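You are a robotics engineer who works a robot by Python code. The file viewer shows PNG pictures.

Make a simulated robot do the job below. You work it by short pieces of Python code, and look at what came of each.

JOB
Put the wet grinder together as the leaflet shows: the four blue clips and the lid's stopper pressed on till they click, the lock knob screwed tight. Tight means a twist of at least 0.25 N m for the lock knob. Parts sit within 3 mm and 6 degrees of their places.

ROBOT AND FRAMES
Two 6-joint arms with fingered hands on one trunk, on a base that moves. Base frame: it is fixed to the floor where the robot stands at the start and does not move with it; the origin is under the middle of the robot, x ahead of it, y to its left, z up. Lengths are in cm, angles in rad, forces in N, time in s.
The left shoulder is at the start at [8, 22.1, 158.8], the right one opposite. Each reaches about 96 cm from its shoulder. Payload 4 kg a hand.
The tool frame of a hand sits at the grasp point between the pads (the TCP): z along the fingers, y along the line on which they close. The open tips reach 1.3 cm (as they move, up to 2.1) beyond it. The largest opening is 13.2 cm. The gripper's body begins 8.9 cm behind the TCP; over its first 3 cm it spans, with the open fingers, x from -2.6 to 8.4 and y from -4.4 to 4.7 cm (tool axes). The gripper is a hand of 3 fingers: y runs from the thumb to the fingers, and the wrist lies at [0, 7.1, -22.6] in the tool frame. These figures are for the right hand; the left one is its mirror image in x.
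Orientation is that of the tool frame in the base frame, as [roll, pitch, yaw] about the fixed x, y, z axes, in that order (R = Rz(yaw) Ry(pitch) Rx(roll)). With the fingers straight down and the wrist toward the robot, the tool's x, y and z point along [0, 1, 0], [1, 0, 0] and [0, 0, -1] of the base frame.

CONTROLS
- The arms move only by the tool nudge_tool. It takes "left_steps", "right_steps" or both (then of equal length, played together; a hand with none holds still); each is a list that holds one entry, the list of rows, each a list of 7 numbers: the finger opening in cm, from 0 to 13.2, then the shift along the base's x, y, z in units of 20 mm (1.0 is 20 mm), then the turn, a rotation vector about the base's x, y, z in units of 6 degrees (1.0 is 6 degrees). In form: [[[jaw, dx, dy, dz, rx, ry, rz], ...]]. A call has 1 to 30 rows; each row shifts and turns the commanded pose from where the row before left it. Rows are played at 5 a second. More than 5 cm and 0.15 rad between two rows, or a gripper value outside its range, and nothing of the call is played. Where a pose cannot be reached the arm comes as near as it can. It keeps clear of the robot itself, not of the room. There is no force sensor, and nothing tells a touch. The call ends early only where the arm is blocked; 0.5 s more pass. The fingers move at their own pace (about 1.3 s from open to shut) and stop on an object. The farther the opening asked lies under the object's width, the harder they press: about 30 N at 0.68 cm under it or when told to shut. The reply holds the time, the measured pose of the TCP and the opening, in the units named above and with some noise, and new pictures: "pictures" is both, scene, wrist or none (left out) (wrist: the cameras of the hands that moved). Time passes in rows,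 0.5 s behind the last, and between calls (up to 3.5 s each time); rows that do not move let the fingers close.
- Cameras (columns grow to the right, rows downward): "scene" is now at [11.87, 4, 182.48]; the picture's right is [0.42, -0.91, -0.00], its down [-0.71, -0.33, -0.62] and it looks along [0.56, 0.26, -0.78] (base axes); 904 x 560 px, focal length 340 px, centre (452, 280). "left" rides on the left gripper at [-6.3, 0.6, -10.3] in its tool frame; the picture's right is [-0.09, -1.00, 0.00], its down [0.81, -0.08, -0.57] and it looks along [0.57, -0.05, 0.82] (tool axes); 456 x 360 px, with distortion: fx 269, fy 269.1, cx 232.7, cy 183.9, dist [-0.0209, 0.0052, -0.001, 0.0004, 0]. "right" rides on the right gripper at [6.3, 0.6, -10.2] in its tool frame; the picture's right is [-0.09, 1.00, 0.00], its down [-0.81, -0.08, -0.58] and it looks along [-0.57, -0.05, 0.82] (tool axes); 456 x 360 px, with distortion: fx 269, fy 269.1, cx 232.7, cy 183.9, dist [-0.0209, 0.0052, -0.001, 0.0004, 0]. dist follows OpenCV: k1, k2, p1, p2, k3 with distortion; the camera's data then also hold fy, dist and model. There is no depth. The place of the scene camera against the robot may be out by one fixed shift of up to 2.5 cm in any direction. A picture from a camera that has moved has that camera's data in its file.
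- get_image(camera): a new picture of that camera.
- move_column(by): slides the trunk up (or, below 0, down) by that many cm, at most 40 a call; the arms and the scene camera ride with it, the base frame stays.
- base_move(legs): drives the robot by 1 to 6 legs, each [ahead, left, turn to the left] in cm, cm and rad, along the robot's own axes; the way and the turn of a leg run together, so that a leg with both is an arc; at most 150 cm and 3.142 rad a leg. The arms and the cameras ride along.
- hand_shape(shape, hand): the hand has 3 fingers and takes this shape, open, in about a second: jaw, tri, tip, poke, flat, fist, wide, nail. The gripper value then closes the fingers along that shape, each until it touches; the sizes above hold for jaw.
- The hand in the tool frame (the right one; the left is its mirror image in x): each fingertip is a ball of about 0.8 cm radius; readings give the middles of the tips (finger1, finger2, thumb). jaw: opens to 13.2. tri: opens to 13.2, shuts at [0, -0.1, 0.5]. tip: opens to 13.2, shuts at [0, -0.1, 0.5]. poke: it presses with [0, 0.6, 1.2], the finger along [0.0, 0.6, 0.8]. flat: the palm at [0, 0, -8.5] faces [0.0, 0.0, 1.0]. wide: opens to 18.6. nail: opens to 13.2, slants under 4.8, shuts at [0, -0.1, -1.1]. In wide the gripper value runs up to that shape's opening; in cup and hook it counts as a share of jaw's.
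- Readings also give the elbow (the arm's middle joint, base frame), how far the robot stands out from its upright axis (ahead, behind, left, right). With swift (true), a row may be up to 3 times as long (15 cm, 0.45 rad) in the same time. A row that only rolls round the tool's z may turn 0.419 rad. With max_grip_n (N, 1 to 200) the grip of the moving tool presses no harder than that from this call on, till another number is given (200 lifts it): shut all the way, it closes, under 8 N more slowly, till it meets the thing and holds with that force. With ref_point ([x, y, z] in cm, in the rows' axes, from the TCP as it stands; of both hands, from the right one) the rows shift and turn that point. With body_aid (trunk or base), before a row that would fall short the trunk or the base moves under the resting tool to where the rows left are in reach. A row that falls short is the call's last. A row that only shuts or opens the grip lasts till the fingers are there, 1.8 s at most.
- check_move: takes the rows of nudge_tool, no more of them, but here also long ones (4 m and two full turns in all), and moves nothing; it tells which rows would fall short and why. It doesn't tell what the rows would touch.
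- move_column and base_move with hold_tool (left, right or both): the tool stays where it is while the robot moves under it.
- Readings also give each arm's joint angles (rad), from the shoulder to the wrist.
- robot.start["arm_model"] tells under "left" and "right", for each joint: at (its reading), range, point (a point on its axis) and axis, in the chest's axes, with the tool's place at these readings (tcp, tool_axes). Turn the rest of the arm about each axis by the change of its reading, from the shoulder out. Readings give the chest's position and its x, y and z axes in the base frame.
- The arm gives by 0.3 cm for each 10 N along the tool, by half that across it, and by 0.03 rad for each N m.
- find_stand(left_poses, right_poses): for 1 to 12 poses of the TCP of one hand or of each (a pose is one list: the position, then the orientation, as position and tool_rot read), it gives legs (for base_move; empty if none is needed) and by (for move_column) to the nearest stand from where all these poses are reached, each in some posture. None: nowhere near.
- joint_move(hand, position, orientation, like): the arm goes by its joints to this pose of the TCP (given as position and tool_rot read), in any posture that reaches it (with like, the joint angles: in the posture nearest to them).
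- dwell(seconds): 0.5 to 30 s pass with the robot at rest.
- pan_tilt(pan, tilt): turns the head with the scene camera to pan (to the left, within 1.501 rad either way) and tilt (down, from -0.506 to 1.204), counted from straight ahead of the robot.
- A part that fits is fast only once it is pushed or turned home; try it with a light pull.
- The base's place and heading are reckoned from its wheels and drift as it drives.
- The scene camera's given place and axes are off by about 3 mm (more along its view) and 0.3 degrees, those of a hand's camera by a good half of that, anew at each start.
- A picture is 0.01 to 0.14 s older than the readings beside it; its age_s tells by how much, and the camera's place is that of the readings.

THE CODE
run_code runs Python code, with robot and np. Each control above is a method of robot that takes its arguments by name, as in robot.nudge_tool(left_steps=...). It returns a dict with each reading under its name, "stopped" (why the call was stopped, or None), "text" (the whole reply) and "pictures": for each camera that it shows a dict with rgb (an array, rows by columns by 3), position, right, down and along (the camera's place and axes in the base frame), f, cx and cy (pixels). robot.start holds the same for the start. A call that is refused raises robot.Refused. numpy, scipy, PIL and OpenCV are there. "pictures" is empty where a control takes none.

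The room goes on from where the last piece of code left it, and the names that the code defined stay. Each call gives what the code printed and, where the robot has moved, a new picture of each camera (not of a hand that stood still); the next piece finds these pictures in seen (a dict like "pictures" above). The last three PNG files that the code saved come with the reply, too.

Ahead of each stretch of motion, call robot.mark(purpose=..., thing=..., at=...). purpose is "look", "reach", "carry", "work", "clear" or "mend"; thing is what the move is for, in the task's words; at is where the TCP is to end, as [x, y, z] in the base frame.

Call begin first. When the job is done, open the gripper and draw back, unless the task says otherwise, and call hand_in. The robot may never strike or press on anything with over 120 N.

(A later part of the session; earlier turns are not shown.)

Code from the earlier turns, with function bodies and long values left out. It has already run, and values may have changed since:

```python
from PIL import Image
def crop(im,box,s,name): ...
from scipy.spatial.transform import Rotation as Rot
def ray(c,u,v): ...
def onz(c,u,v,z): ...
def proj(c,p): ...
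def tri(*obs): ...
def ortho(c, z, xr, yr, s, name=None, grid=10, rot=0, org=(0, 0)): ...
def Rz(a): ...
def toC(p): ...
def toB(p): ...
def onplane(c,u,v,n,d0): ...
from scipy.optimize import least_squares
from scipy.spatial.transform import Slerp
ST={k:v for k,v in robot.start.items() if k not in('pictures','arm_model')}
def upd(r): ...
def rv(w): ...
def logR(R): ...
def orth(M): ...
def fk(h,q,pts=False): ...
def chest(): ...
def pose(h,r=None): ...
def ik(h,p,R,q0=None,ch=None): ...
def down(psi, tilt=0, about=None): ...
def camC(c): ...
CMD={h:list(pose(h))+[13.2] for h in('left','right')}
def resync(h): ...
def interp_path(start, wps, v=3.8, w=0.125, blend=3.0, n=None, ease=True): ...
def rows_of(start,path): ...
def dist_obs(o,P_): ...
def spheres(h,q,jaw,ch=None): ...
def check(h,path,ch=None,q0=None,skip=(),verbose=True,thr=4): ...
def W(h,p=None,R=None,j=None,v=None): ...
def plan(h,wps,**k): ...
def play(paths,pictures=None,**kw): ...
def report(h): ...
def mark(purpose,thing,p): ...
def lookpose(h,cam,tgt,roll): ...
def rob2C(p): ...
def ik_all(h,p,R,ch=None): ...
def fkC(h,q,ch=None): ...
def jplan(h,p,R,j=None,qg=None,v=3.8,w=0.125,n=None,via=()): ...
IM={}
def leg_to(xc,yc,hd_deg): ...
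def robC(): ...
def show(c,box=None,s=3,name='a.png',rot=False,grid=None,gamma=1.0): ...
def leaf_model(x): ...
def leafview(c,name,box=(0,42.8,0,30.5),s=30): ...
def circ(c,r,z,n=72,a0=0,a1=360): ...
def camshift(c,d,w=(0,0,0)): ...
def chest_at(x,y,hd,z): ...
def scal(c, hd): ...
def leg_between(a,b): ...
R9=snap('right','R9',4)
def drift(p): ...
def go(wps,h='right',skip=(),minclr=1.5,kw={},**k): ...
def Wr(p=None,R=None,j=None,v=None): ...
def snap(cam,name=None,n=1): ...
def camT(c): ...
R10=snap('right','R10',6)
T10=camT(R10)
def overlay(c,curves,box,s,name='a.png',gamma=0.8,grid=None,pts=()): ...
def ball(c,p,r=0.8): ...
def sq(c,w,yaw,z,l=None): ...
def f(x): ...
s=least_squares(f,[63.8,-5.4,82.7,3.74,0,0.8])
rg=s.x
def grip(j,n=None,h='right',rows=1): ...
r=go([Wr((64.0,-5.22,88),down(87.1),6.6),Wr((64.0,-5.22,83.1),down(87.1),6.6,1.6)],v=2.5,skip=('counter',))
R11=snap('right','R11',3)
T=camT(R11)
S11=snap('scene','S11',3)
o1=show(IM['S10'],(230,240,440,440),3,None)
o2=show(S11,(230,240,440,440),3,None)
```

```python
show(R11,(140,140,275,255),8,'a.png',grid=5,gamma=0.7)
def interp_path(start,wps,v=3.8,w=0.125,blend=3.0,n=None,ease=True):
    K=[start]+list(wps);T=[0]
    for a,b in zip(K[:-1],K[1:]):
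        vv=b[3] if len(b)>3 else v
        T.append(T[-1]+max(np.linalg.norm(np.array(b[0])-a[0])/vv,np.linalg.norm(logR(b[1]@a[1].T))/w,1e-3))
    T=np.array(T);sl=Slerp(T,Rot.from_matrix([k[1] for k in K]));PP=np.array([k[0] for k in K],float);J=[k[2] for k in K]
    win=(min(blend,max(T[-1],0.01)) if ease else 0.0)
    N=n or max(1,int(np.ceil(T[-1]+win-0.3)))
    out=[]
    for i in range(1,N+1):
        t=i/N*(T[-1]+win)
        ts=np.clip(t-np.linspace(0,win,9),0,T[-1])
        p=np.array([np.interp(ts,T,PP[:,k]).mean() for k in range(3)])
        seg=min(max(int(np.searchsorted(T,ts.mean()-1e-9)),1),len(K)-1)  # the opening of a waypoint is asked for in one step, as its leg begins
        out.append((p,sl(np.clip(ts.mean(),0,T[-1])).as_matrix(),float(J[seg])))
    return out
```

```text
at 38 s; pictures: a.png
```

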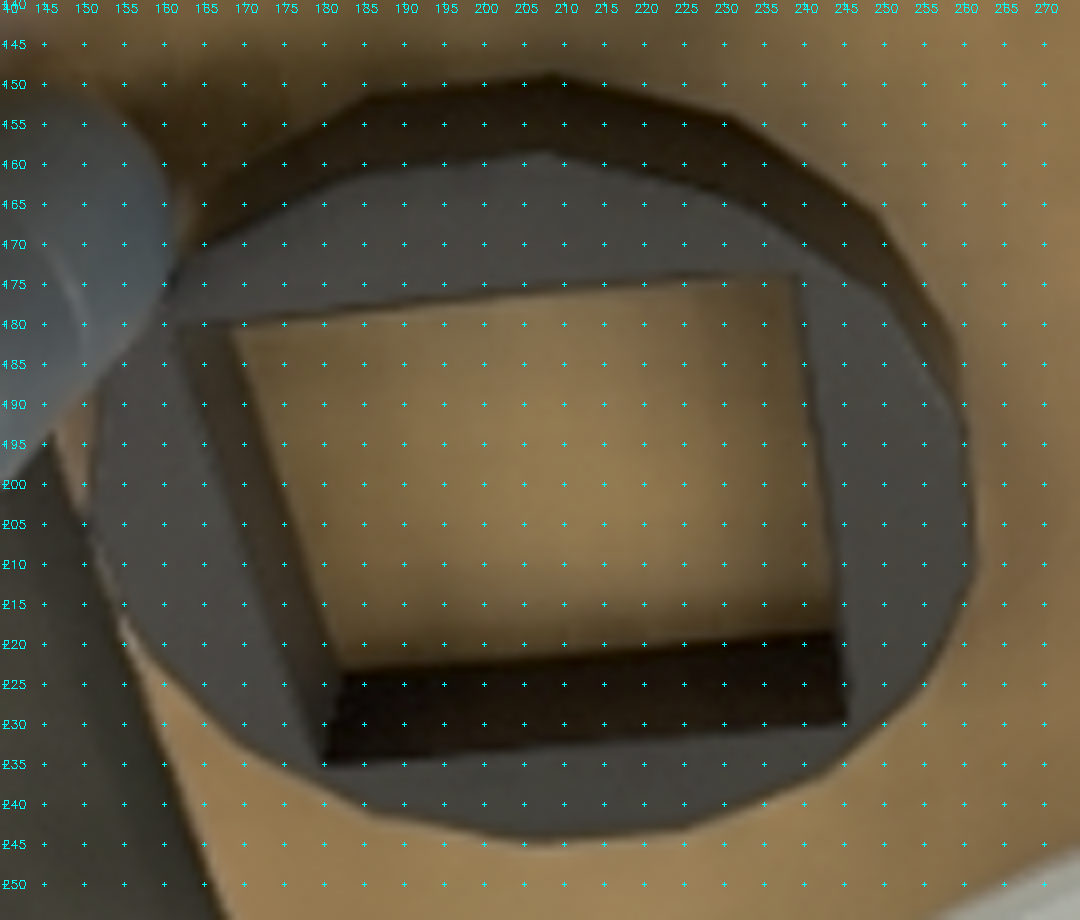

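```python
def f(x):
    t=sq(x[:2],3.76,x[3],x[2])[:4];b=sq(x[:2],3.76,x[3],x[2]-x[4])[:4]
    return np.r_[(proj(R11,t)-[(160.3,180.3),(239.2,173.3),(245.7,229.7),(179.5,235.6)]).ravel(),proj(R11,b[3])-(182.3,223.7)]
s=least_squares(f,[66.6,-7,82.6,0,0.9]);print(s.x,np.degrees(s.x[3]),s.fun)
rg2=s.x;psi=90+np.degrees(rg2[3])
tgt=np.array([rg2[0]+0.0,rg2[1]+0.05,83.1])
mark('mend','coupler ring',tgt)
r=go([Wr((64.0,-5.6,85.0),down(87.1),7.2),Wr(tgt+[0,0,1.9],down(psi),7.2),Wr(tgt,down(psi),7.2,0.9)],v=1.5,skip=('counter',),blend=1.5)
R12=snap('right','R12',3);T=camT(R12);print(T['position'])
overlay(R12,[sq(rg2[:2],3.76,rg2[3],rg2[2]),circ(rg2[:2],2.88,rg2[2])]+[ball(R12,R12['tp']+R12['tR']@t) for t in R12['tips']],(110,80,400,260),4,'a.png')
```

```text
[66.4  -6.9  82.67 -0.03  0.96] -1.5575617920258205 [ 0.59  0.25 -0.43 -0.44  0.41  0.37 -0.26 -0.06 -0.35 -0.08]
right rows 7 ikerr 0.00@6 margins [1.59 1.4  1.02 2.21 0.28 1.79] maxdq 0.04 qend [ 0.27  0.31  1.05 -0.65 -1.63 -1.17] {}
right at [66.45 -6.89 83.08] err [ 0.05 -0.04 -0.02] rot [ 0.2  -0.06  0.25] jaw 7.15 t 40.1
[  6.39   0.56 -10.3 ]
at 40 s; pictures: scene, right, a.png
```

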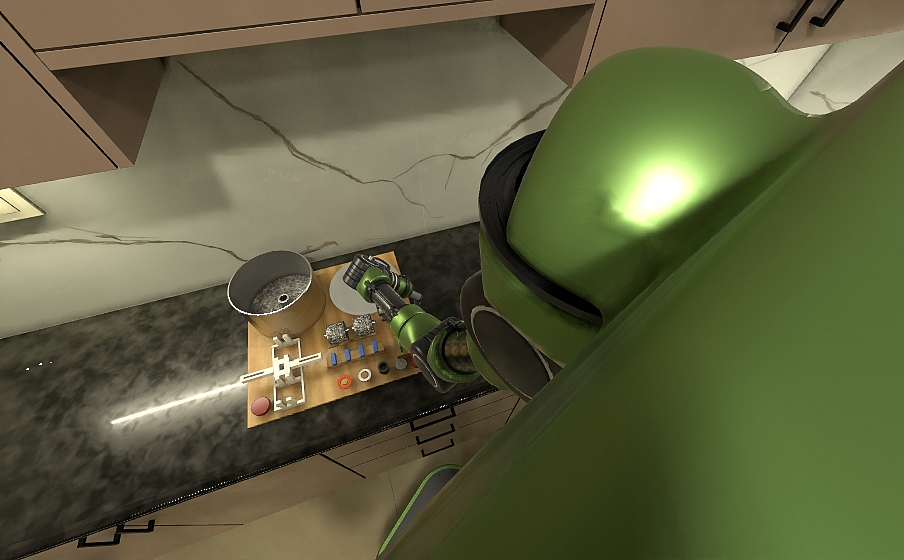

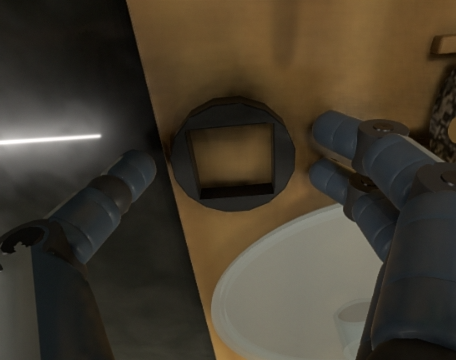

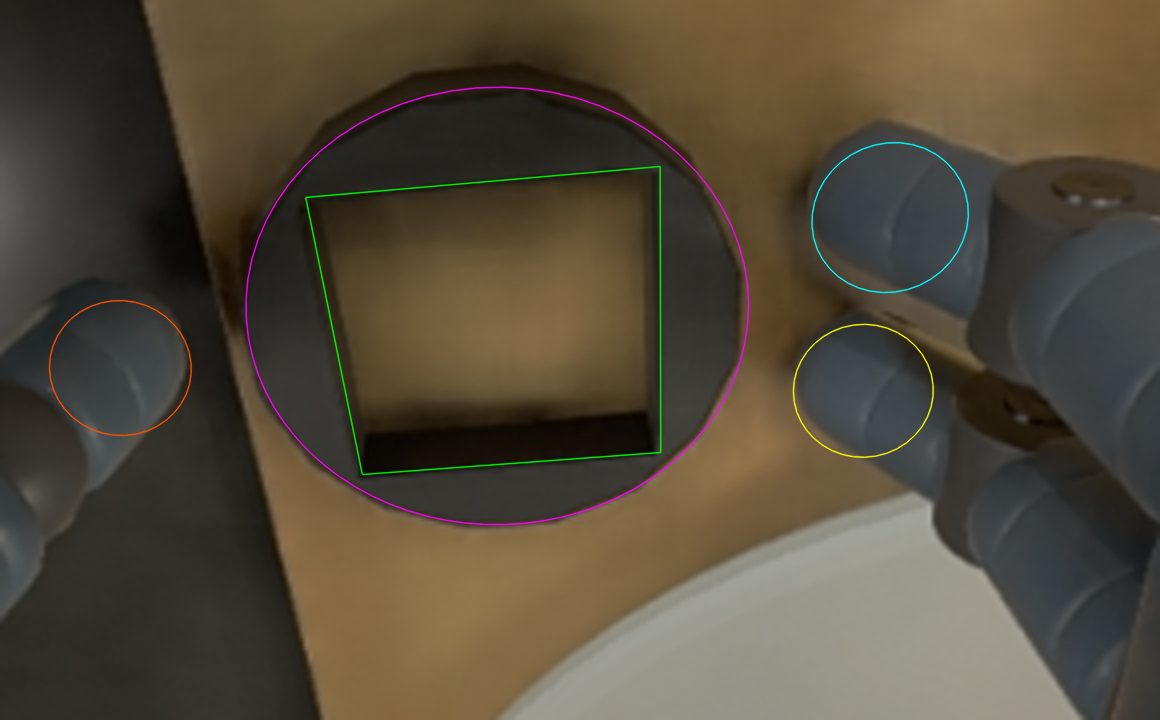

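```python
mark('reach','coupler ring',tgt)
r=grip(0,7)
R13=snap('right','R13',2)
show(R13,(110,80,400,260),4,'a.png',gamma=0.7)
```

```text
grip 5.15 [[1.27, 3.26, 0.5], [-1.22, 3.38, 0.44], [-0.06, -3.35, 0.44]] None t 41.6
at 42 s; pictures: scene, right, a.png
```

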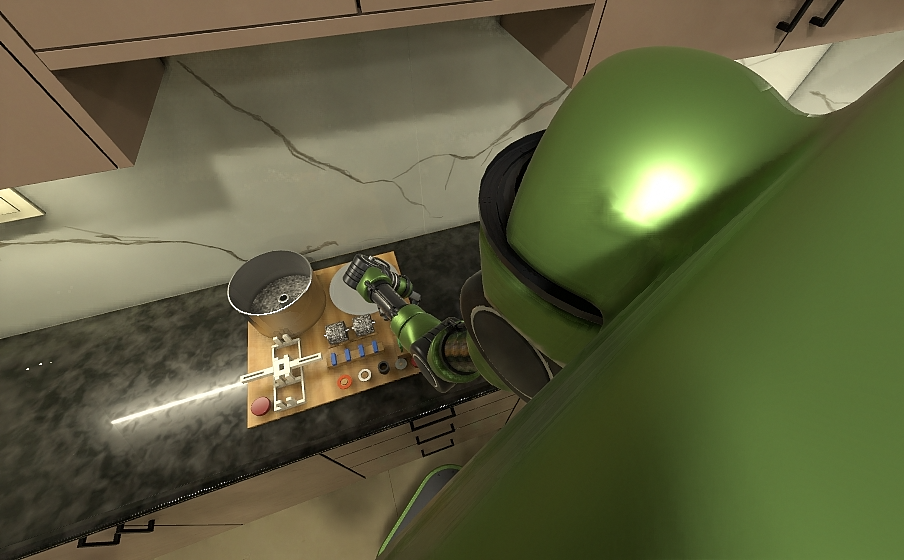

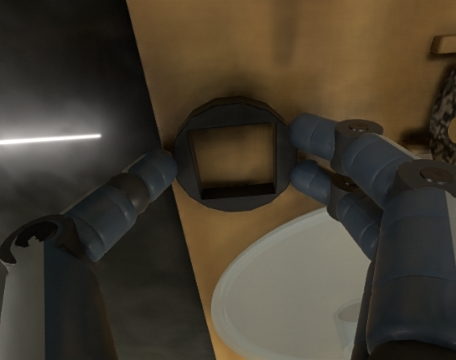

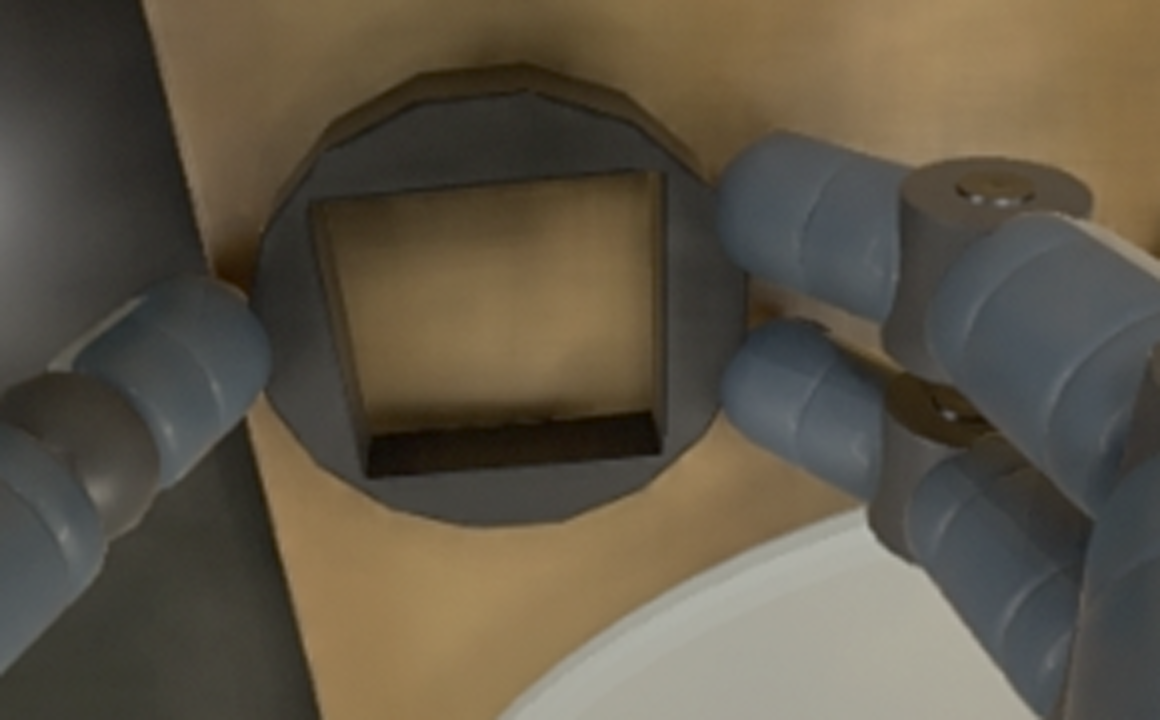

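```python
mark('carry','coupler ring',(60.5,-65.4,88.3))
r=go([Wr((66.4,-6.9,88),None,None,2.0)],skip=('counter',),blend=1.5)
R14=snap('right','R14',2)
show(R14,(110,80,400,260),4,'a.png',gamma=0.7);print(ST['right_gripper_width'])
```

```text
right rows 4 ikerr 0.00@0 margins [1.59 1.43 1.05 2.2  0.24 1.73] maxdq 0.07 qend [ 0.27  0.28  1.25 -0.66 -1.76 -1.27] {}
right at [66.35 -6.94 88.1 ] err [-0.05 -0.04  0.1 ] rot [ 0.2  -0.06  0.25] jaw 5.14 t 42.9
5.14
at 43 s; pictures: scene, right, a.png
```

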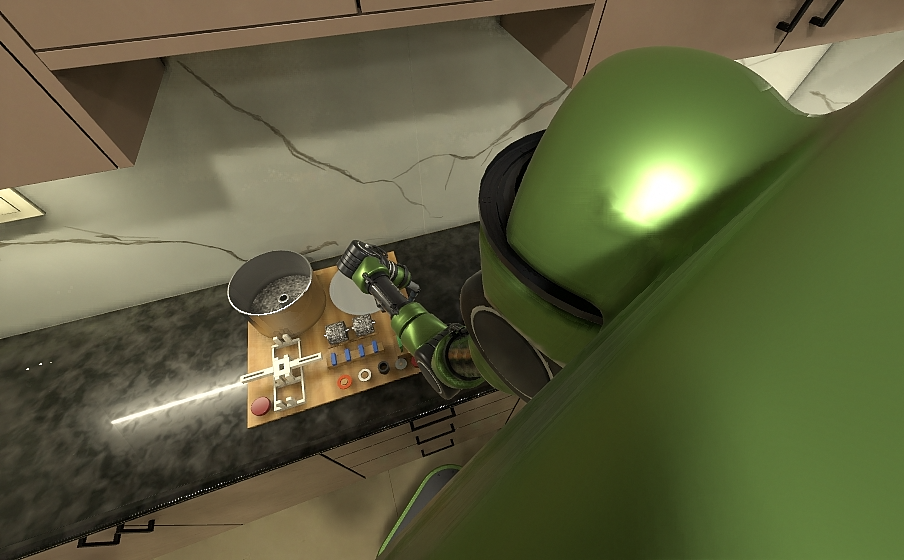

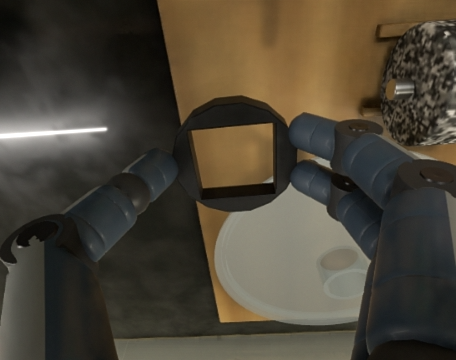

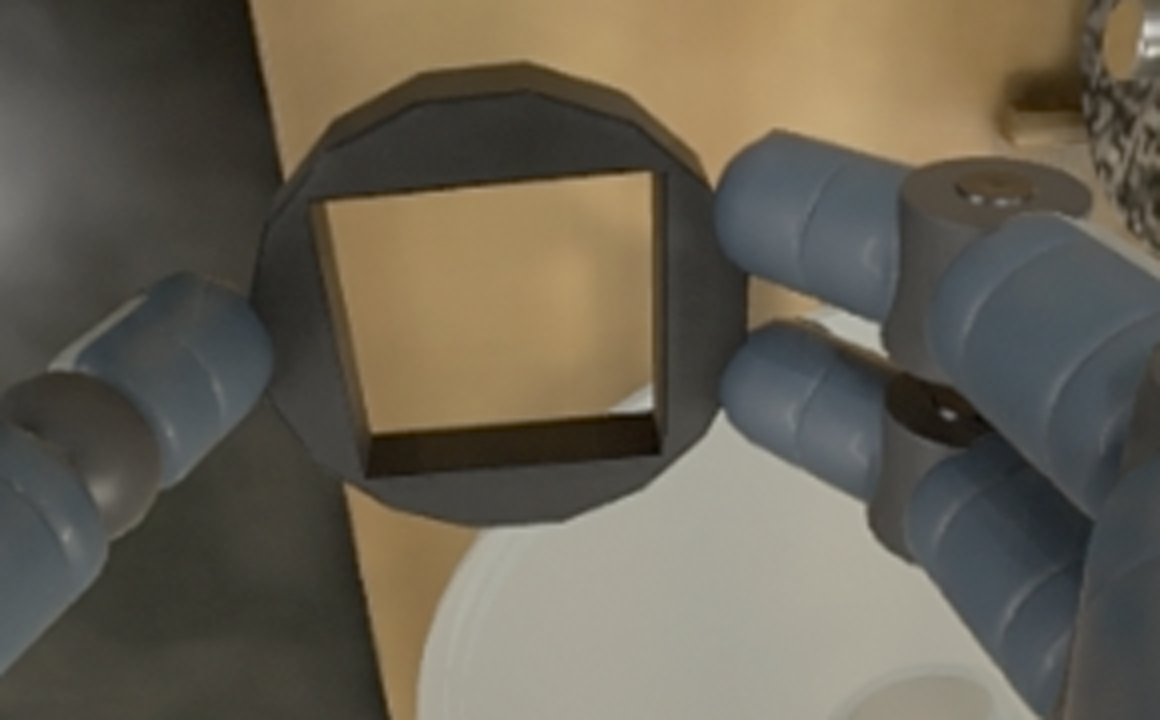

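```python
def tilted(psi,th): # fingers down at yaw psi, hand leaning toward its camera side by th degrees
    R=down(psi);return R@rv(np.radians(-th)*np.array([0,1.,0]))
print(tilted(83,27))
r=go([Wr((66.4,-9,101),tilted(90,6)),Wr((66,-20,107.5),tilted(92,14)),Wr((63,-46,107.5),tilted(86,14)),Wr((59,-56.5,106),tilted(83,12))],v=4.0)
R15=snap('right','R15',4)
show(R15,None,2.6,'a.png',grid=20,gamma=0.8)
```

```text
[[-0.88  0.12  0.45]
 [ 0.11  0.99 -0.06]
 [-0.45  0.   -0.89]]
right rows 19 ikerr 0.00@3 margins [0.49 1.27 0.54 2.1  0.08 0.78] maxdq 0.13 qend [ 1.38  0.33  1.7  -0.43 -1.43 -2.23] {'cup': (2.9, 'tip', 15)}
right at [ 58.97 -56.42 105.98] err [-0.03  0.08 -0.02] rot [-0.2   0.05  0.32] jaw 5.14 t 47.9
at 48 s; pictures: scene, right, a.png
```

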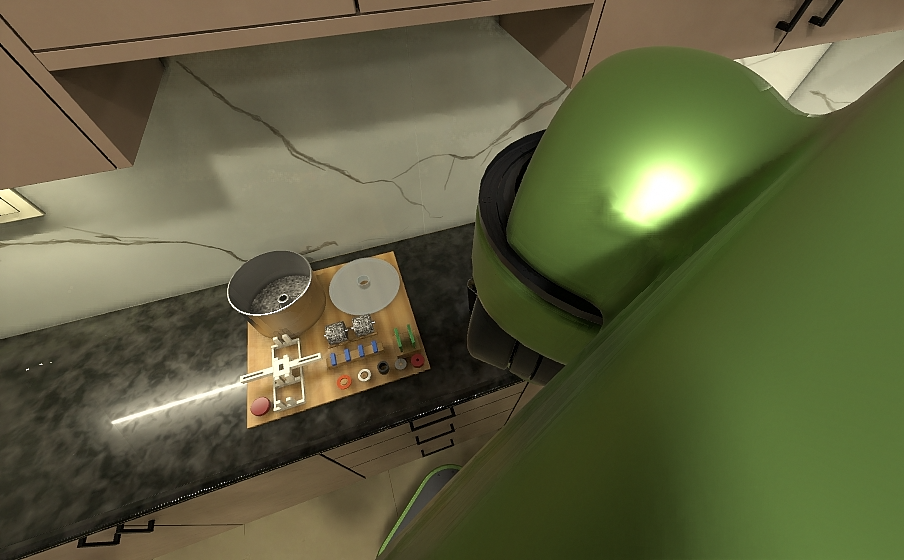

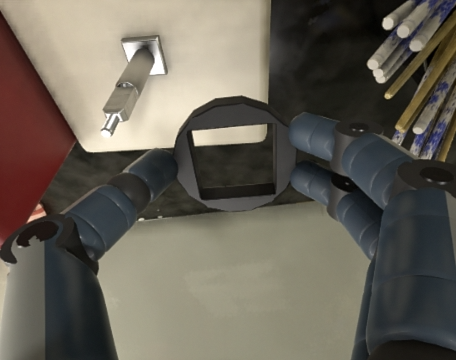

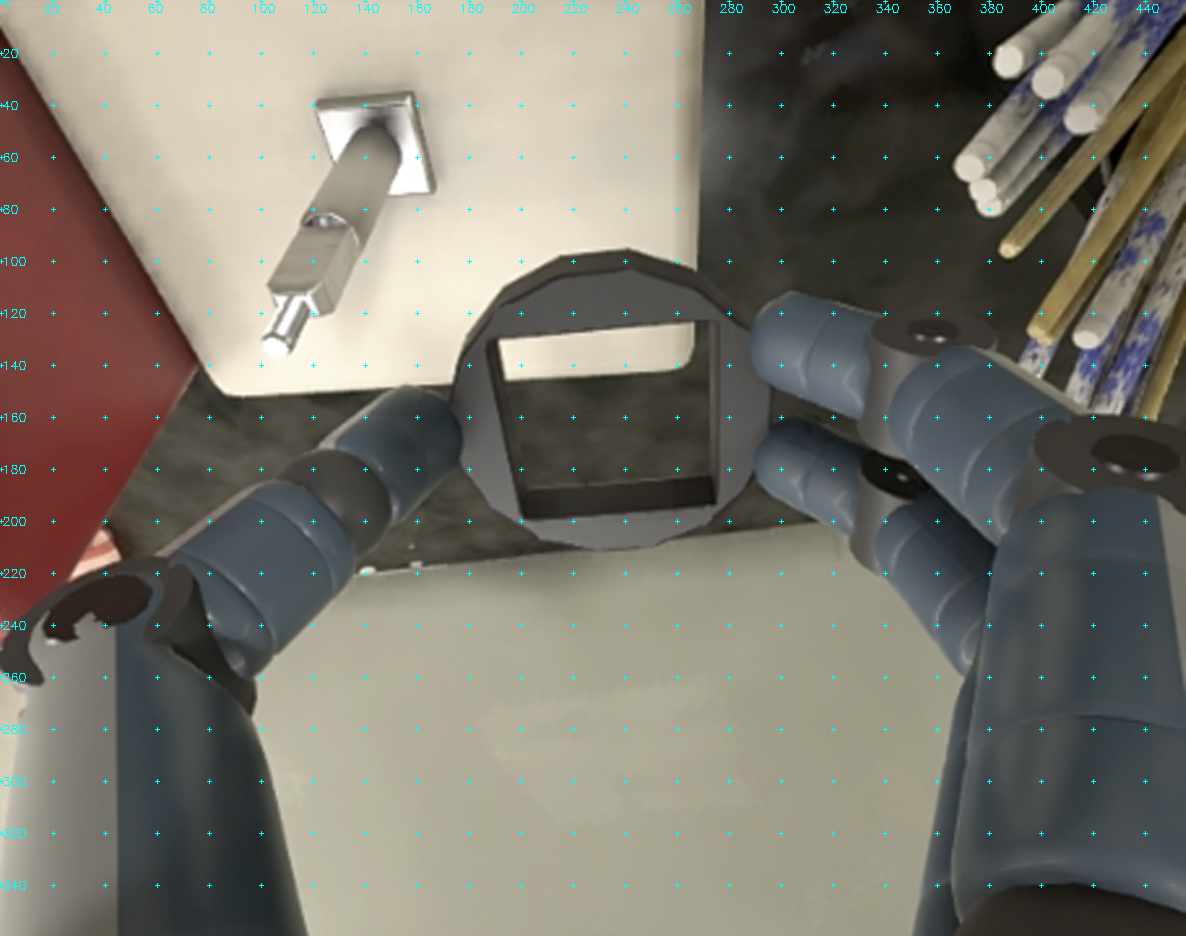

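```python
print(onz(R15,106,132.7,99.2),np.mean([onz(R15,u,v,86.5) for u,v in [(121,39.7),(158.8,37.2),(167.5,73.3)]][::2],0))
g=onz(R15,106,132.7,99.2)
r=go([Wr((g[0],g[1],103.0),tilted(83,10))],v=3.0,skip=('shaft',))
R16=snap('right','R16',4)
o1=show(R15,(90,25,180,145),8,None,grid=10);o2=show(R16,(185,30,285,150),8,None,grid=10)
Image.fromarray(np.hstack([o1,o2])).save('a.png')
```

```text
[ 60.06 -65.53  99.2 ] [ 59.98 -65.37  86.5 ]
right rows 6 ikerr 0.00@5 margins [0.4  1.49 0.89 2.43 0.58 0.76] maxdq 0.11 qend [ 1.47  0.52  1.32 -0.42 -1.24 -2.24] {}
right at [ 59.95 -65.29 102.96] err [-0.12  0.24 -0.04] rot [ 0.06 -0.27 -0.02] jaw 5.14 t 49.6
at 50 s; pictures: scene, right, a.png
```

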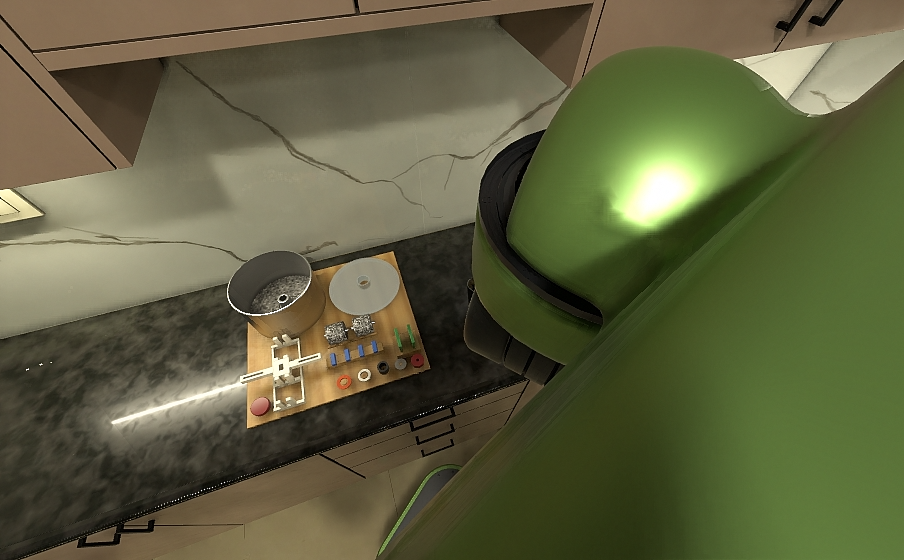

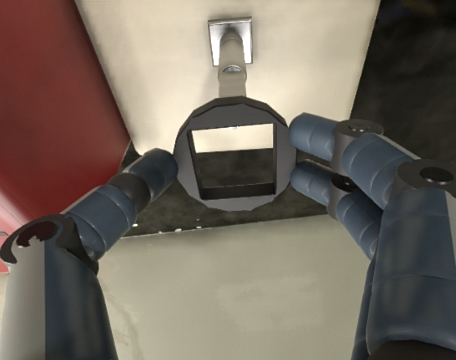

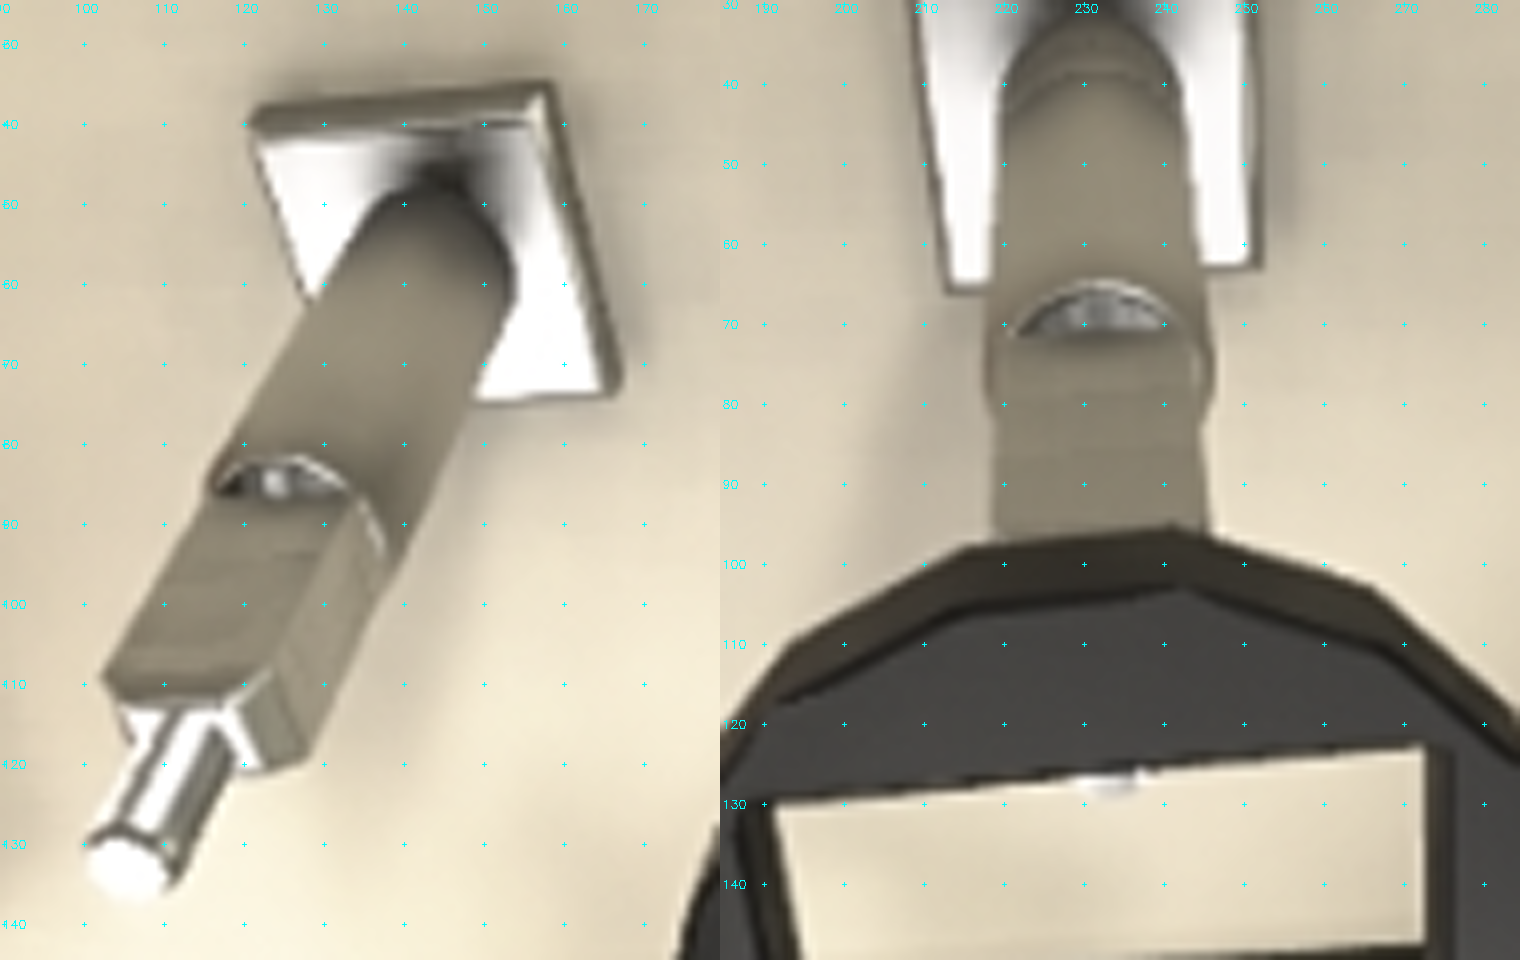

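```python
o1=show(R16,(195,10,265,85),11,None,grid=5);o2=show(R15,(110,25,180,100),11,None,grid=5)
Image.fromarray(np.hstack([o1,o2])).save('a.png')
show(R16,(165,90,305,220),8,'b.png',grid=10,gamma=0.7)
for k in('R10','R11','R12','R13','R14','R15','R16'):
    T=camT(IM[k]);print(k,T['position'],np.degrees(logR(np.array([T['right'],T['down'],T['along']]).T@np.array([T10['right'],T10['down'],T10['along']]))))
```

```text
R10 [  6.25   0.57 -10.33] [0. 0. 0.]
R11 [  6.28   0.59 -10.17] [-0.   -0.2   0.23]
R12 [  6.39   0.56 -10.3 ] [ 0.1  -0.09  0.23]
R13 [  6.39   0.56 -10.3 ] [ 0.1  -0.12  0.21]
R14 [  6.31   0.79 -10.18] [ 0.02 -0.1   0.13]
R15 [  6.32   0.73 -10.35] [ 0.05 -0.09  0.13]
R16 [  6.24   0.68 -10.12] [ 0.16 -0.13  0.  ]
at 50 s; pictures: a.png, b.png
```

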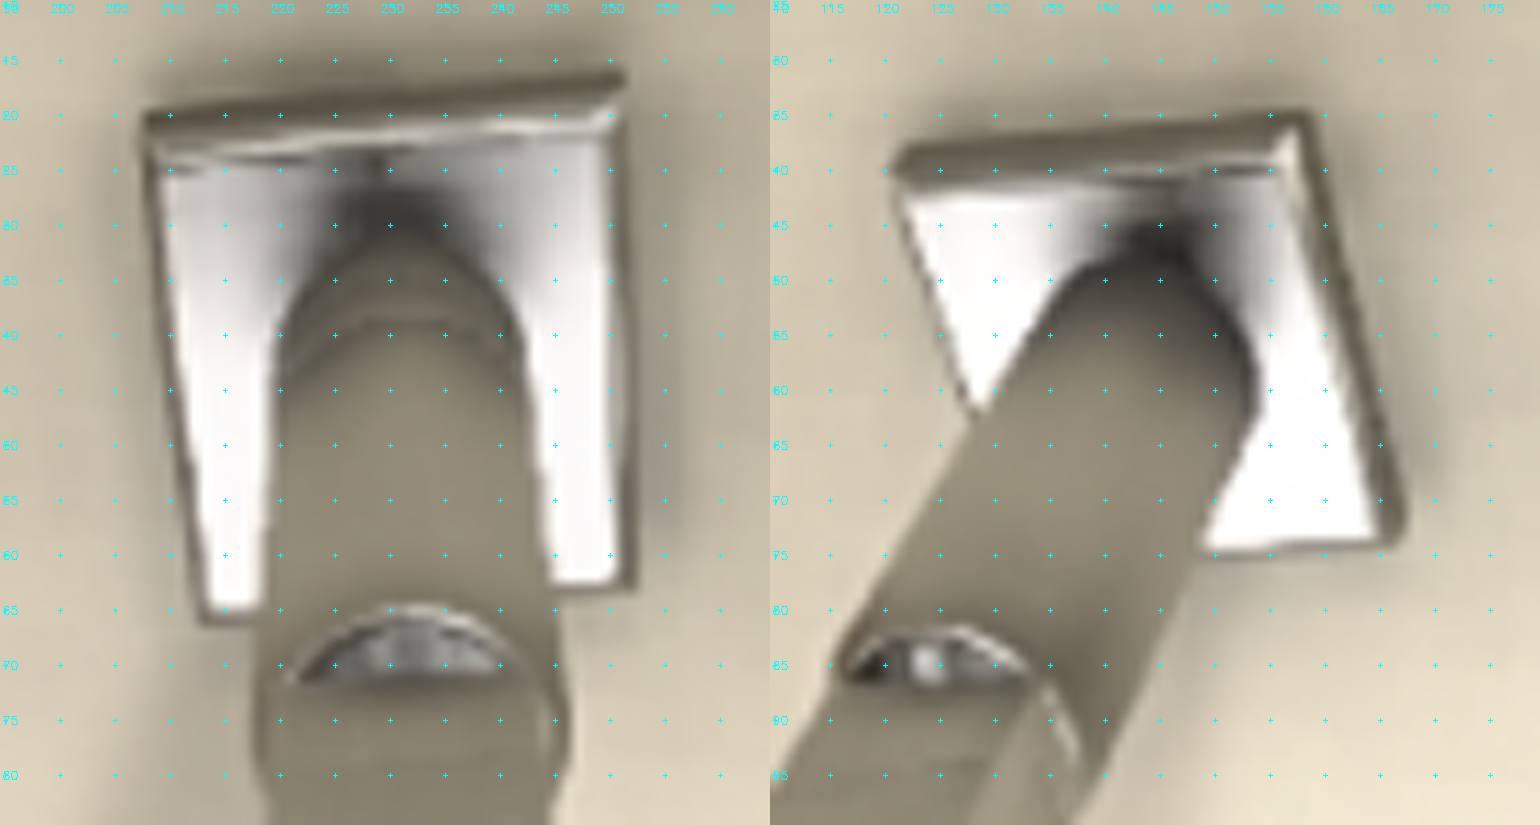

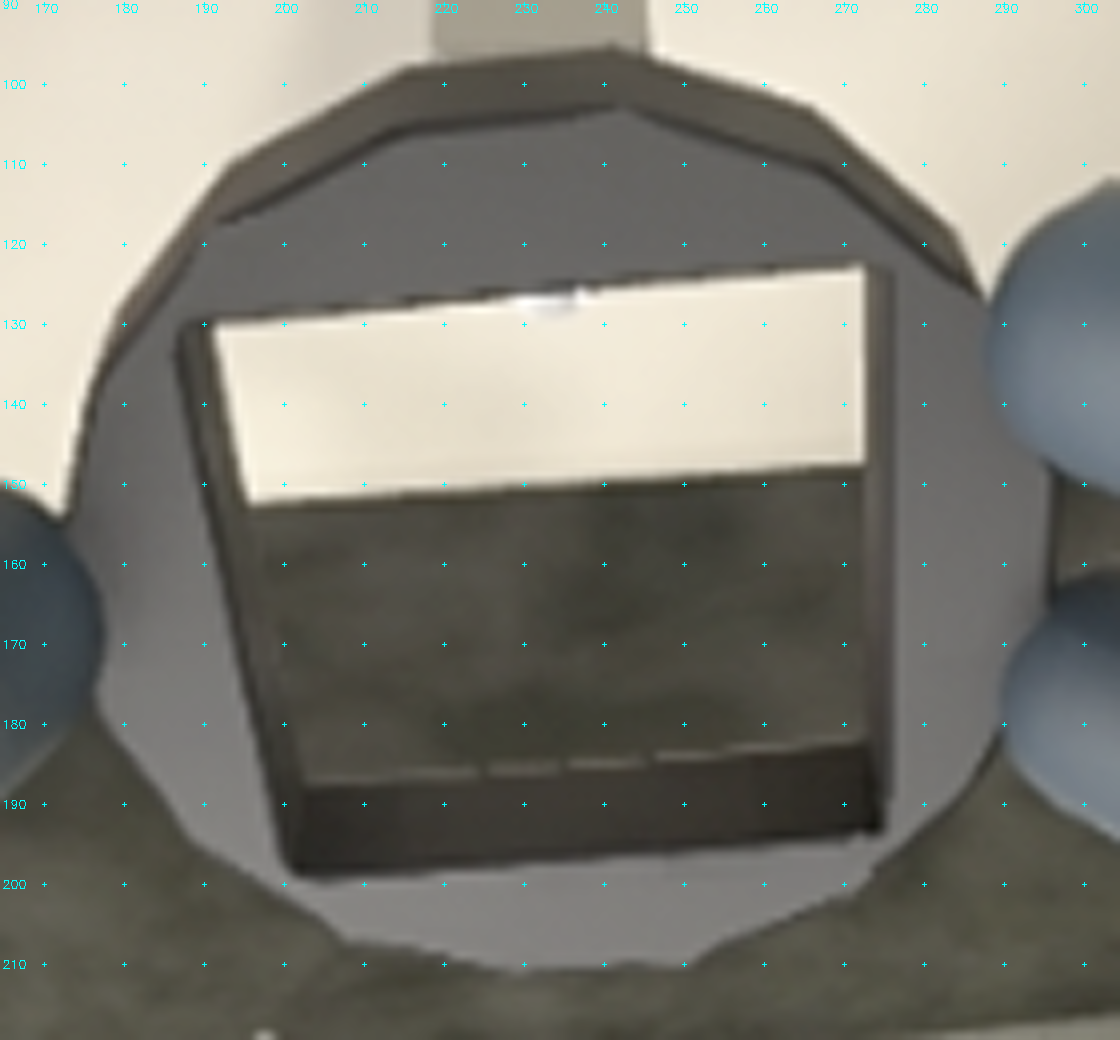

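```python
CT=np.array([6.3,0.64,-10.24])
Ms=[np.array([camT(IM[k])[a] for a in('right','down','along')]).T for k in('R10','R11','R12','R14','R15','R16')]
CR=orth(np.mean(Ms,0))   # camera axes (columns) in the tool frame
def toolof(c): # tool pose from the camera's data
    R=orth(np.array([c['right'],c['down'],c['along']]).T)@CR.T;return c['position']-R@CT,R
TC=dict(R16);TC['position']=CT;TC['right'],TC['down'],TC['along']=CR.T
def inhand(c):
    d=dict(TC);d['rgb']=c['rgb'];return d
def f(x):
    b=sq(x[:2],x[3],x[4],x[2])[:4];t=sq(x[:2],x[5],x[4],x[6])[:4]
    return np.r_[(proj(R16,b[:2])-[(207.4,19.5),(251.4,15.7)]).ravel(),(proj(R15,b[:3])-[(121.2,37.8),(158.6,34.4),(167.6,71.5)]).ravel(),
      (proj(R16,t)-[(209,25),(249.3,21.8),(250.8,62.7),(213.5,65.4)]).ravel(),(proj(R15,t[:3])-[(121.5,42.3),(156.3,39.3),(165,73.7)]).ravel()]
s=least_squares(f,[60,-65.4,86,3.6,-0.12,3.3,86.6]);boss=s.x;print(boss,np.degrees(boss[4]),s.fun)
o,d=ray(R15,105.5,133.3);k=(boss[:2]-o[:2])@d[:2]/(d[:2]@d[:2]);print('tip',o+k*d)
o,d=ray(R16,233,129);print('tip far edge',[o+d*(z-o[2])/d[2] for z in (99.0,99.2)])
def ringmodel(x,z): # in tool frame: x = centre of top face, rotvec
    P_=np.array([[1.88,-1.88,z],[1.88,1.88,z],[-1.88,1.88,z],[-1.88,-1.88,z]]);return P_@rv(x[3:6]).T+x[:3]
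def f(x):
    return np.r_[(proj(TC,ringmodel(x,0))-[(185.7,130.3),(276.3,122.5),(275.6,193.6),(200.3,199.9)]).ravel(),(proj(TC,ringmodel(x,0.96)[2:])-[(272.7,182.7),(202.3,188.2)]).ravel(),x[3:5]/0.03]
s=least_squares(f,[0,0,0.4,0,0,0]);rh=s.x;print(rh[:3],np.degrees(rh[3:]),s.fun)
print(toolof(R16)[0],R16['tp'],CMD['right'][0])
```

```text
[ 59.76 -65.11  86.85   3.61  -0.14   3.27  87.68] -8.053623581297582 [-0.56 -0.37 -0.42 -0.44  0.81  0.42  0.24  0.64  0.3   0.45 -0.33 -0.82  0.28 -1.17 -0.15 -0.27  0.14  0.01  0.53  0.82 -0.3   0.92 -0.34  0.37]
tip [ 59.72 -65.14  99.84]
tip far edge [array([ 60.57, -65.27,  99.  ]), array([ 60.44, -65.24,  99.2 ])]
[-0.02  0.12  0.32] [0.51 0.68 0.22] [ 0.32  0.   -0.4  -0.14  0.04  0.35  0.03 -0.21  0.41 -0.02 -0.37  0.05  0.3   0.4 ]
[ 60.03 -65.26 102.86] [ 59.95 -65.29 102.96] [ 60.06 -65.53 103.  ]
at 50 s; pictures: none, as the robot has not moved
```

```python
def est(c): # best estimate of the tool pose: mean of reading and camera data
    p,R=toolof(c);return (2*p+c['tp'])/3,orth(2*R+c['tR'])
def tcp_for(pt_world,R,pt_tool): return np.array(pt_world,float)-R@np.array(pt_tool,float)
rc=np.array([-0.02,0.12,0.8]);gam=-8.0
Ra=tilted(90+gam+0.2,16);Rb=tilted(90+gam+0.2,27)
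e=est(R16)[0]-CMD['right'][0];print(e)
r=go([Wr(tcp_for((59.8,-65.15,100),Ra,rc)-e*0.5,Ra),Wr(tcp_for((59.8,-65.15,95.5),Rb,rc)-e*0.5,Rb)],v=1.8,w=0.07,skip=('shaft',),blend=2)
R17=snap('right','R17',4)
print(toolof(R17)[0]-CMD['right'][0])
overlay(R17,[sq(boss[:2],boss[3],boss[4],boss[2]),sq(boss[:2],boss[5],boss[4],boss[6])],(150,0,320,260),4.5,'a.png',grid=10,pts=[(59.72,-65.14,99.84)])
```

```text
[-0.06  0.26 -0.11]
right rows 6 ikerr 0.00@5 margins [0.31 1.5  1.21 2.46 0.78 0.77] maxdq 0.10 qend [ 1.56  0.35  1.32 -0.24 -0.88 -2.14] {}
right at [ 59.21 -65.14  96.29] err [-0.23  0.21  0.03] rot [-0.04 -0.04  0.12] jaw 5.14 t 51.2
[-0.21  0.17  0.07]
at 51 s; pictures: scene, right, a.png
```

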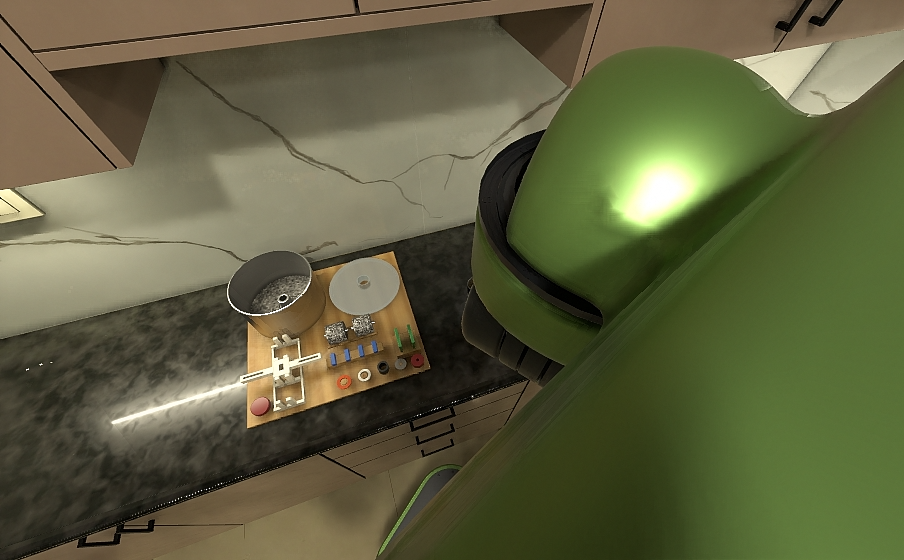

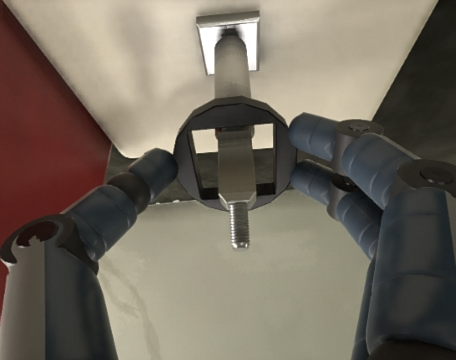

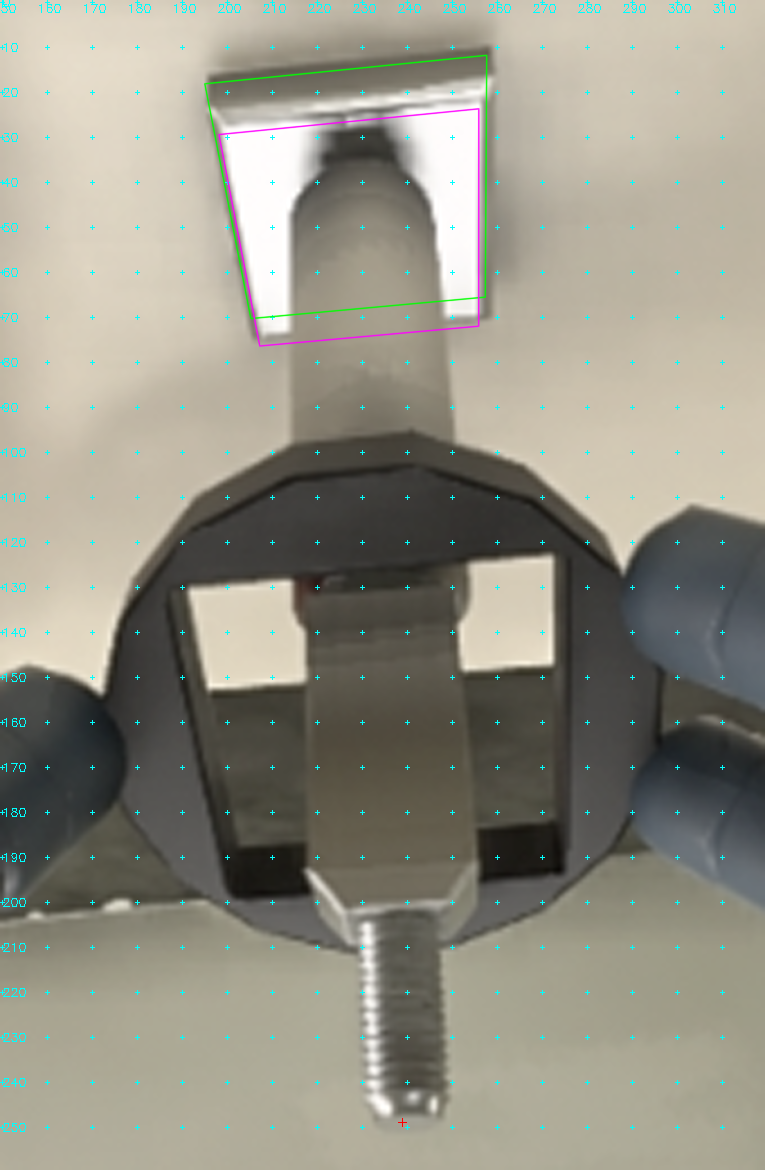

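```python
o1=show(R17,(188,2,268,82),10,None,grid=5);o2=show(R17,(205,180,275,260),10,None,grid=5)
Image.fromarray(np.hstack([o1,o2])).save('a.png')
```

```text
at 51 s; pictures: a.png
```

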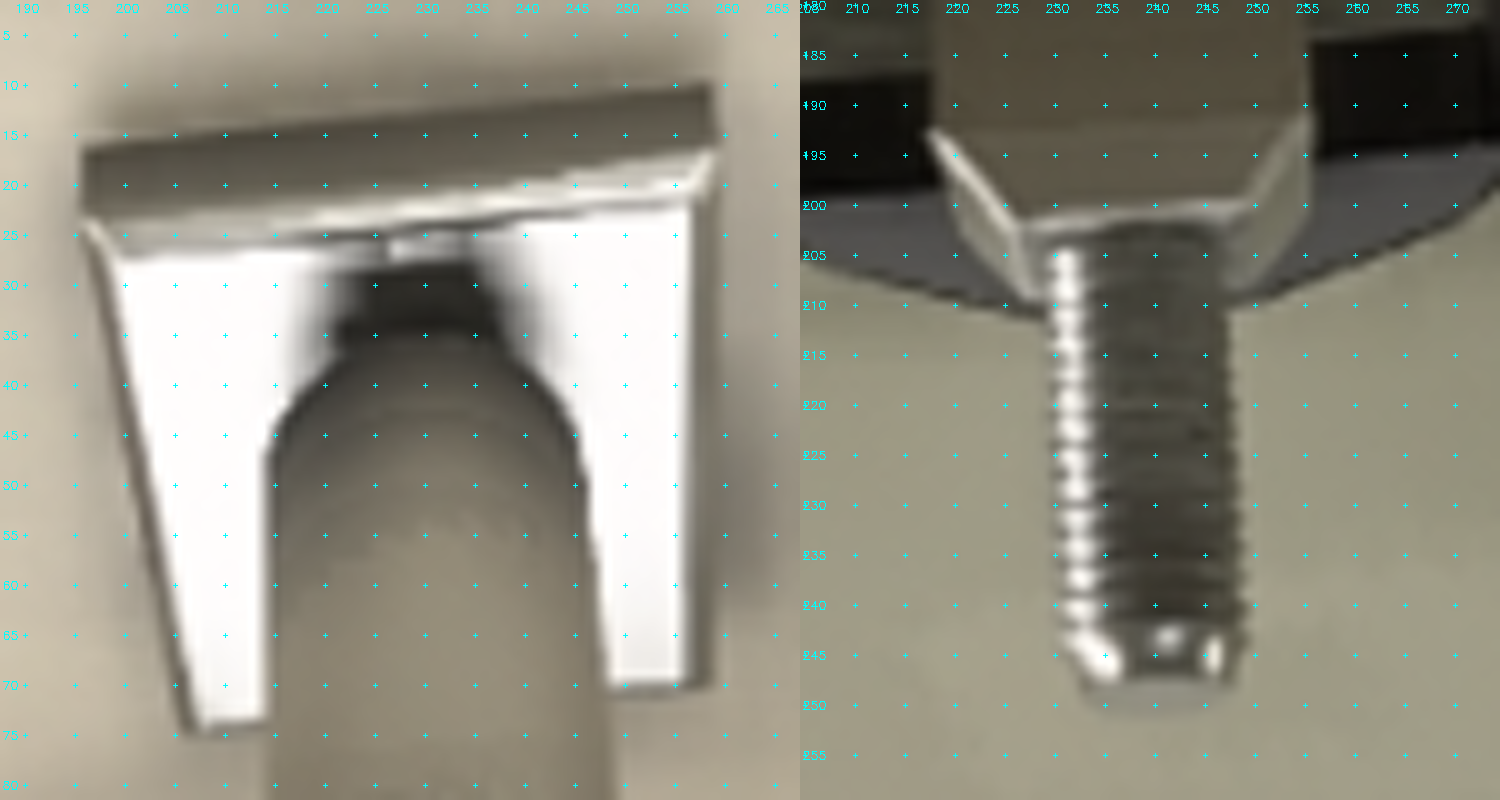

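```python
def fitboss(sp,sr):
  def f(x):
    cs=[camshift(c,x[12+6*i:15+6*i],x[15+6*i:18+6*i]) for i,c in enumerate((R15,R16,R17))]
    b=sq(x[:2],x[3],x[4],x[2])[:4];t=sq(x[:2],x[5],x[4],x[6])[:4];m=sq(x[:2],x[3],x[4],x[7])[:4]
    tip=np.array([x[0],x[1],x[8]]);fl=sq(x[:2],x[10],x[4],x[9],x[11])[:4]
    res=np.r_[(proj(cs[1],b[:2])-[(207.4,19.5),(251.4,15.7)]).ravel(),(proj(cs[0],b[:3])-[(121.2,37.8),(158.6,34.4),(167.6,71.5)]).ravel(),
      (proj(cs[1],t)-[(209,25),(249.3,21.8),(250.8,62.7),(213.5,65.4)]).ravel(),(proj(cs[0],t[:3])-[(121.5,42.3),(156.3,39.3),(165,73.7)]).ravel(),
      (proj(cs[2],b[:2])-[(195.5,16.3),(258.5,9.8)]).ravel(),(proj(cs[2],m[:2])-[(195.5,23.3),(259,16.7)]).ravel(),
      (proj(cs[2],t)-[(199.5,27.4),(256.3,21.6),(255.8,70.2),(207.7,74.2)]).ravel(),
      proj(cs[0],tip)-(105.5,133.3),proj(cs[2],tip)-(240,249.2),(proj(cs[2],fl[:2])-[(217.3,192.5),(255.7,190.5)]).ravel(),(proj(cs[0],fl[:3])-[(102,109),(123.7,107.5),(128,119)]).ravel()]/0.35
    return np.r_[res,np.concatenate([np.r_[x[12+6*i:15+6*i]/sp,x[15+6*i:18+6*i]/np.radians(sr)] for i in range(3)])]
  s=least_squares(f,np.r_[boss,87.4,99.8,97,1.6,1.0,np.zeros(18)]);print(s.x[:12],np.degrees(s.x[4]),'rms',np.sqrt(np.mean(s.fun**2)));print(s.x[12:].reshape(3,6)*[1,1,1,57,57,57]);return s.x
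fitboss(0.002,0.002);bx=fitboss(0.07,0.08)
```

```text
[ 59.75 -65.1   86.74   3.61  -0.14   3.26  87.55  87.36  99.85  97.5    1.61   1.01] -8.283192516028796 rms 1.4585148783726014
[[ 0.  0. -0.  0. -0.  0.]
 [-0.  0. -0.  0.  0. -0.]
 [ 0. -0.  0. -0. -0. -0.]]
[ 59.75 -65.12  86.75   3.62  -0.14   3.26  87.54  87.41  99.86  97.51   1.63   0.97] -8.199110164981173 rms 0.7037540367538215
[[ 0.04  0.02  0.    0.02  0.03  0.01]
 [-0.06 -0.   -0.01 -0.01  0.03  0.01]
 [ 0.02 -0.02  0.01 -0.1   0.   -0.01]]
at 51 s; pictures: none, as the robot has not moved
```

```python
G=np.array([59.75,-65.11,0]);gam=-8.2;GX=Rz(np.radians(gam))[:,0];GY=Rz(np.radians(gam))[:,1];ZB=86.75;UZ=np.array([0,0,1.])
Rrel=rv(rh[3:]);rb=rh[:3]+Rrel@[0,0,0.96]
Rf=tilted(90+gam,23)@Rrel.T
pf=tcp_for(G-0.23*GX+UZ*(ZB+2.85*np.sin(np.radians(23))),Rf,rb)
e=est(R17)[0]-CMD['right'][0];print(pf,e)
r=go([Wr(pf+UZ*4-e,tilted(90+gam,25)@Rrel.T),Wr(pf+UZ*1.1-e,Rf)],v=1.5,skip=('shaft','gbase'),blend=2)
R18=snap('right','R18',4)
p_,R_=est(R18);print('off',(p_-pf)@np.array([GX,GY,UZ]).T,np.degrees(logR(R_@Rf.T)))
def loop(P_): return np.vstack([P_,P_[:1]])
overlay(R18,[sq(G,3.61,np.radians(gam),ZB),sq(G,3.26,np.radians(gam),87.55),loop(ringmodel(rh,0))@toolof(R18)[1].T+toolof(R18)[0]],(150,60,320,360),3.6,'a.png',grid=20,pts=[G+UZ*99.86])
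```

```text
[ 58.99 -65.12  89.03] [-0.22  0.18  0.06]
right rows 6 ikerr 0.00@5 margins [0.31 1.51 1.06 2.54 1.14 0.86] maxdq 0.06 qend [ 1.54  0.39  1.09 -0.33 -0.75 -2.07] {}
right at [ 59.07 -65.12  89.99] err [-0.13  0.19 -0.08] rot [0.07 0.01 0.21] jaw 5.14 t 53.0
off [0.08 0.05 0.99] [ 0.05 -0.02  0.29]
at 53 s; pictures: scene, right, a.png
```

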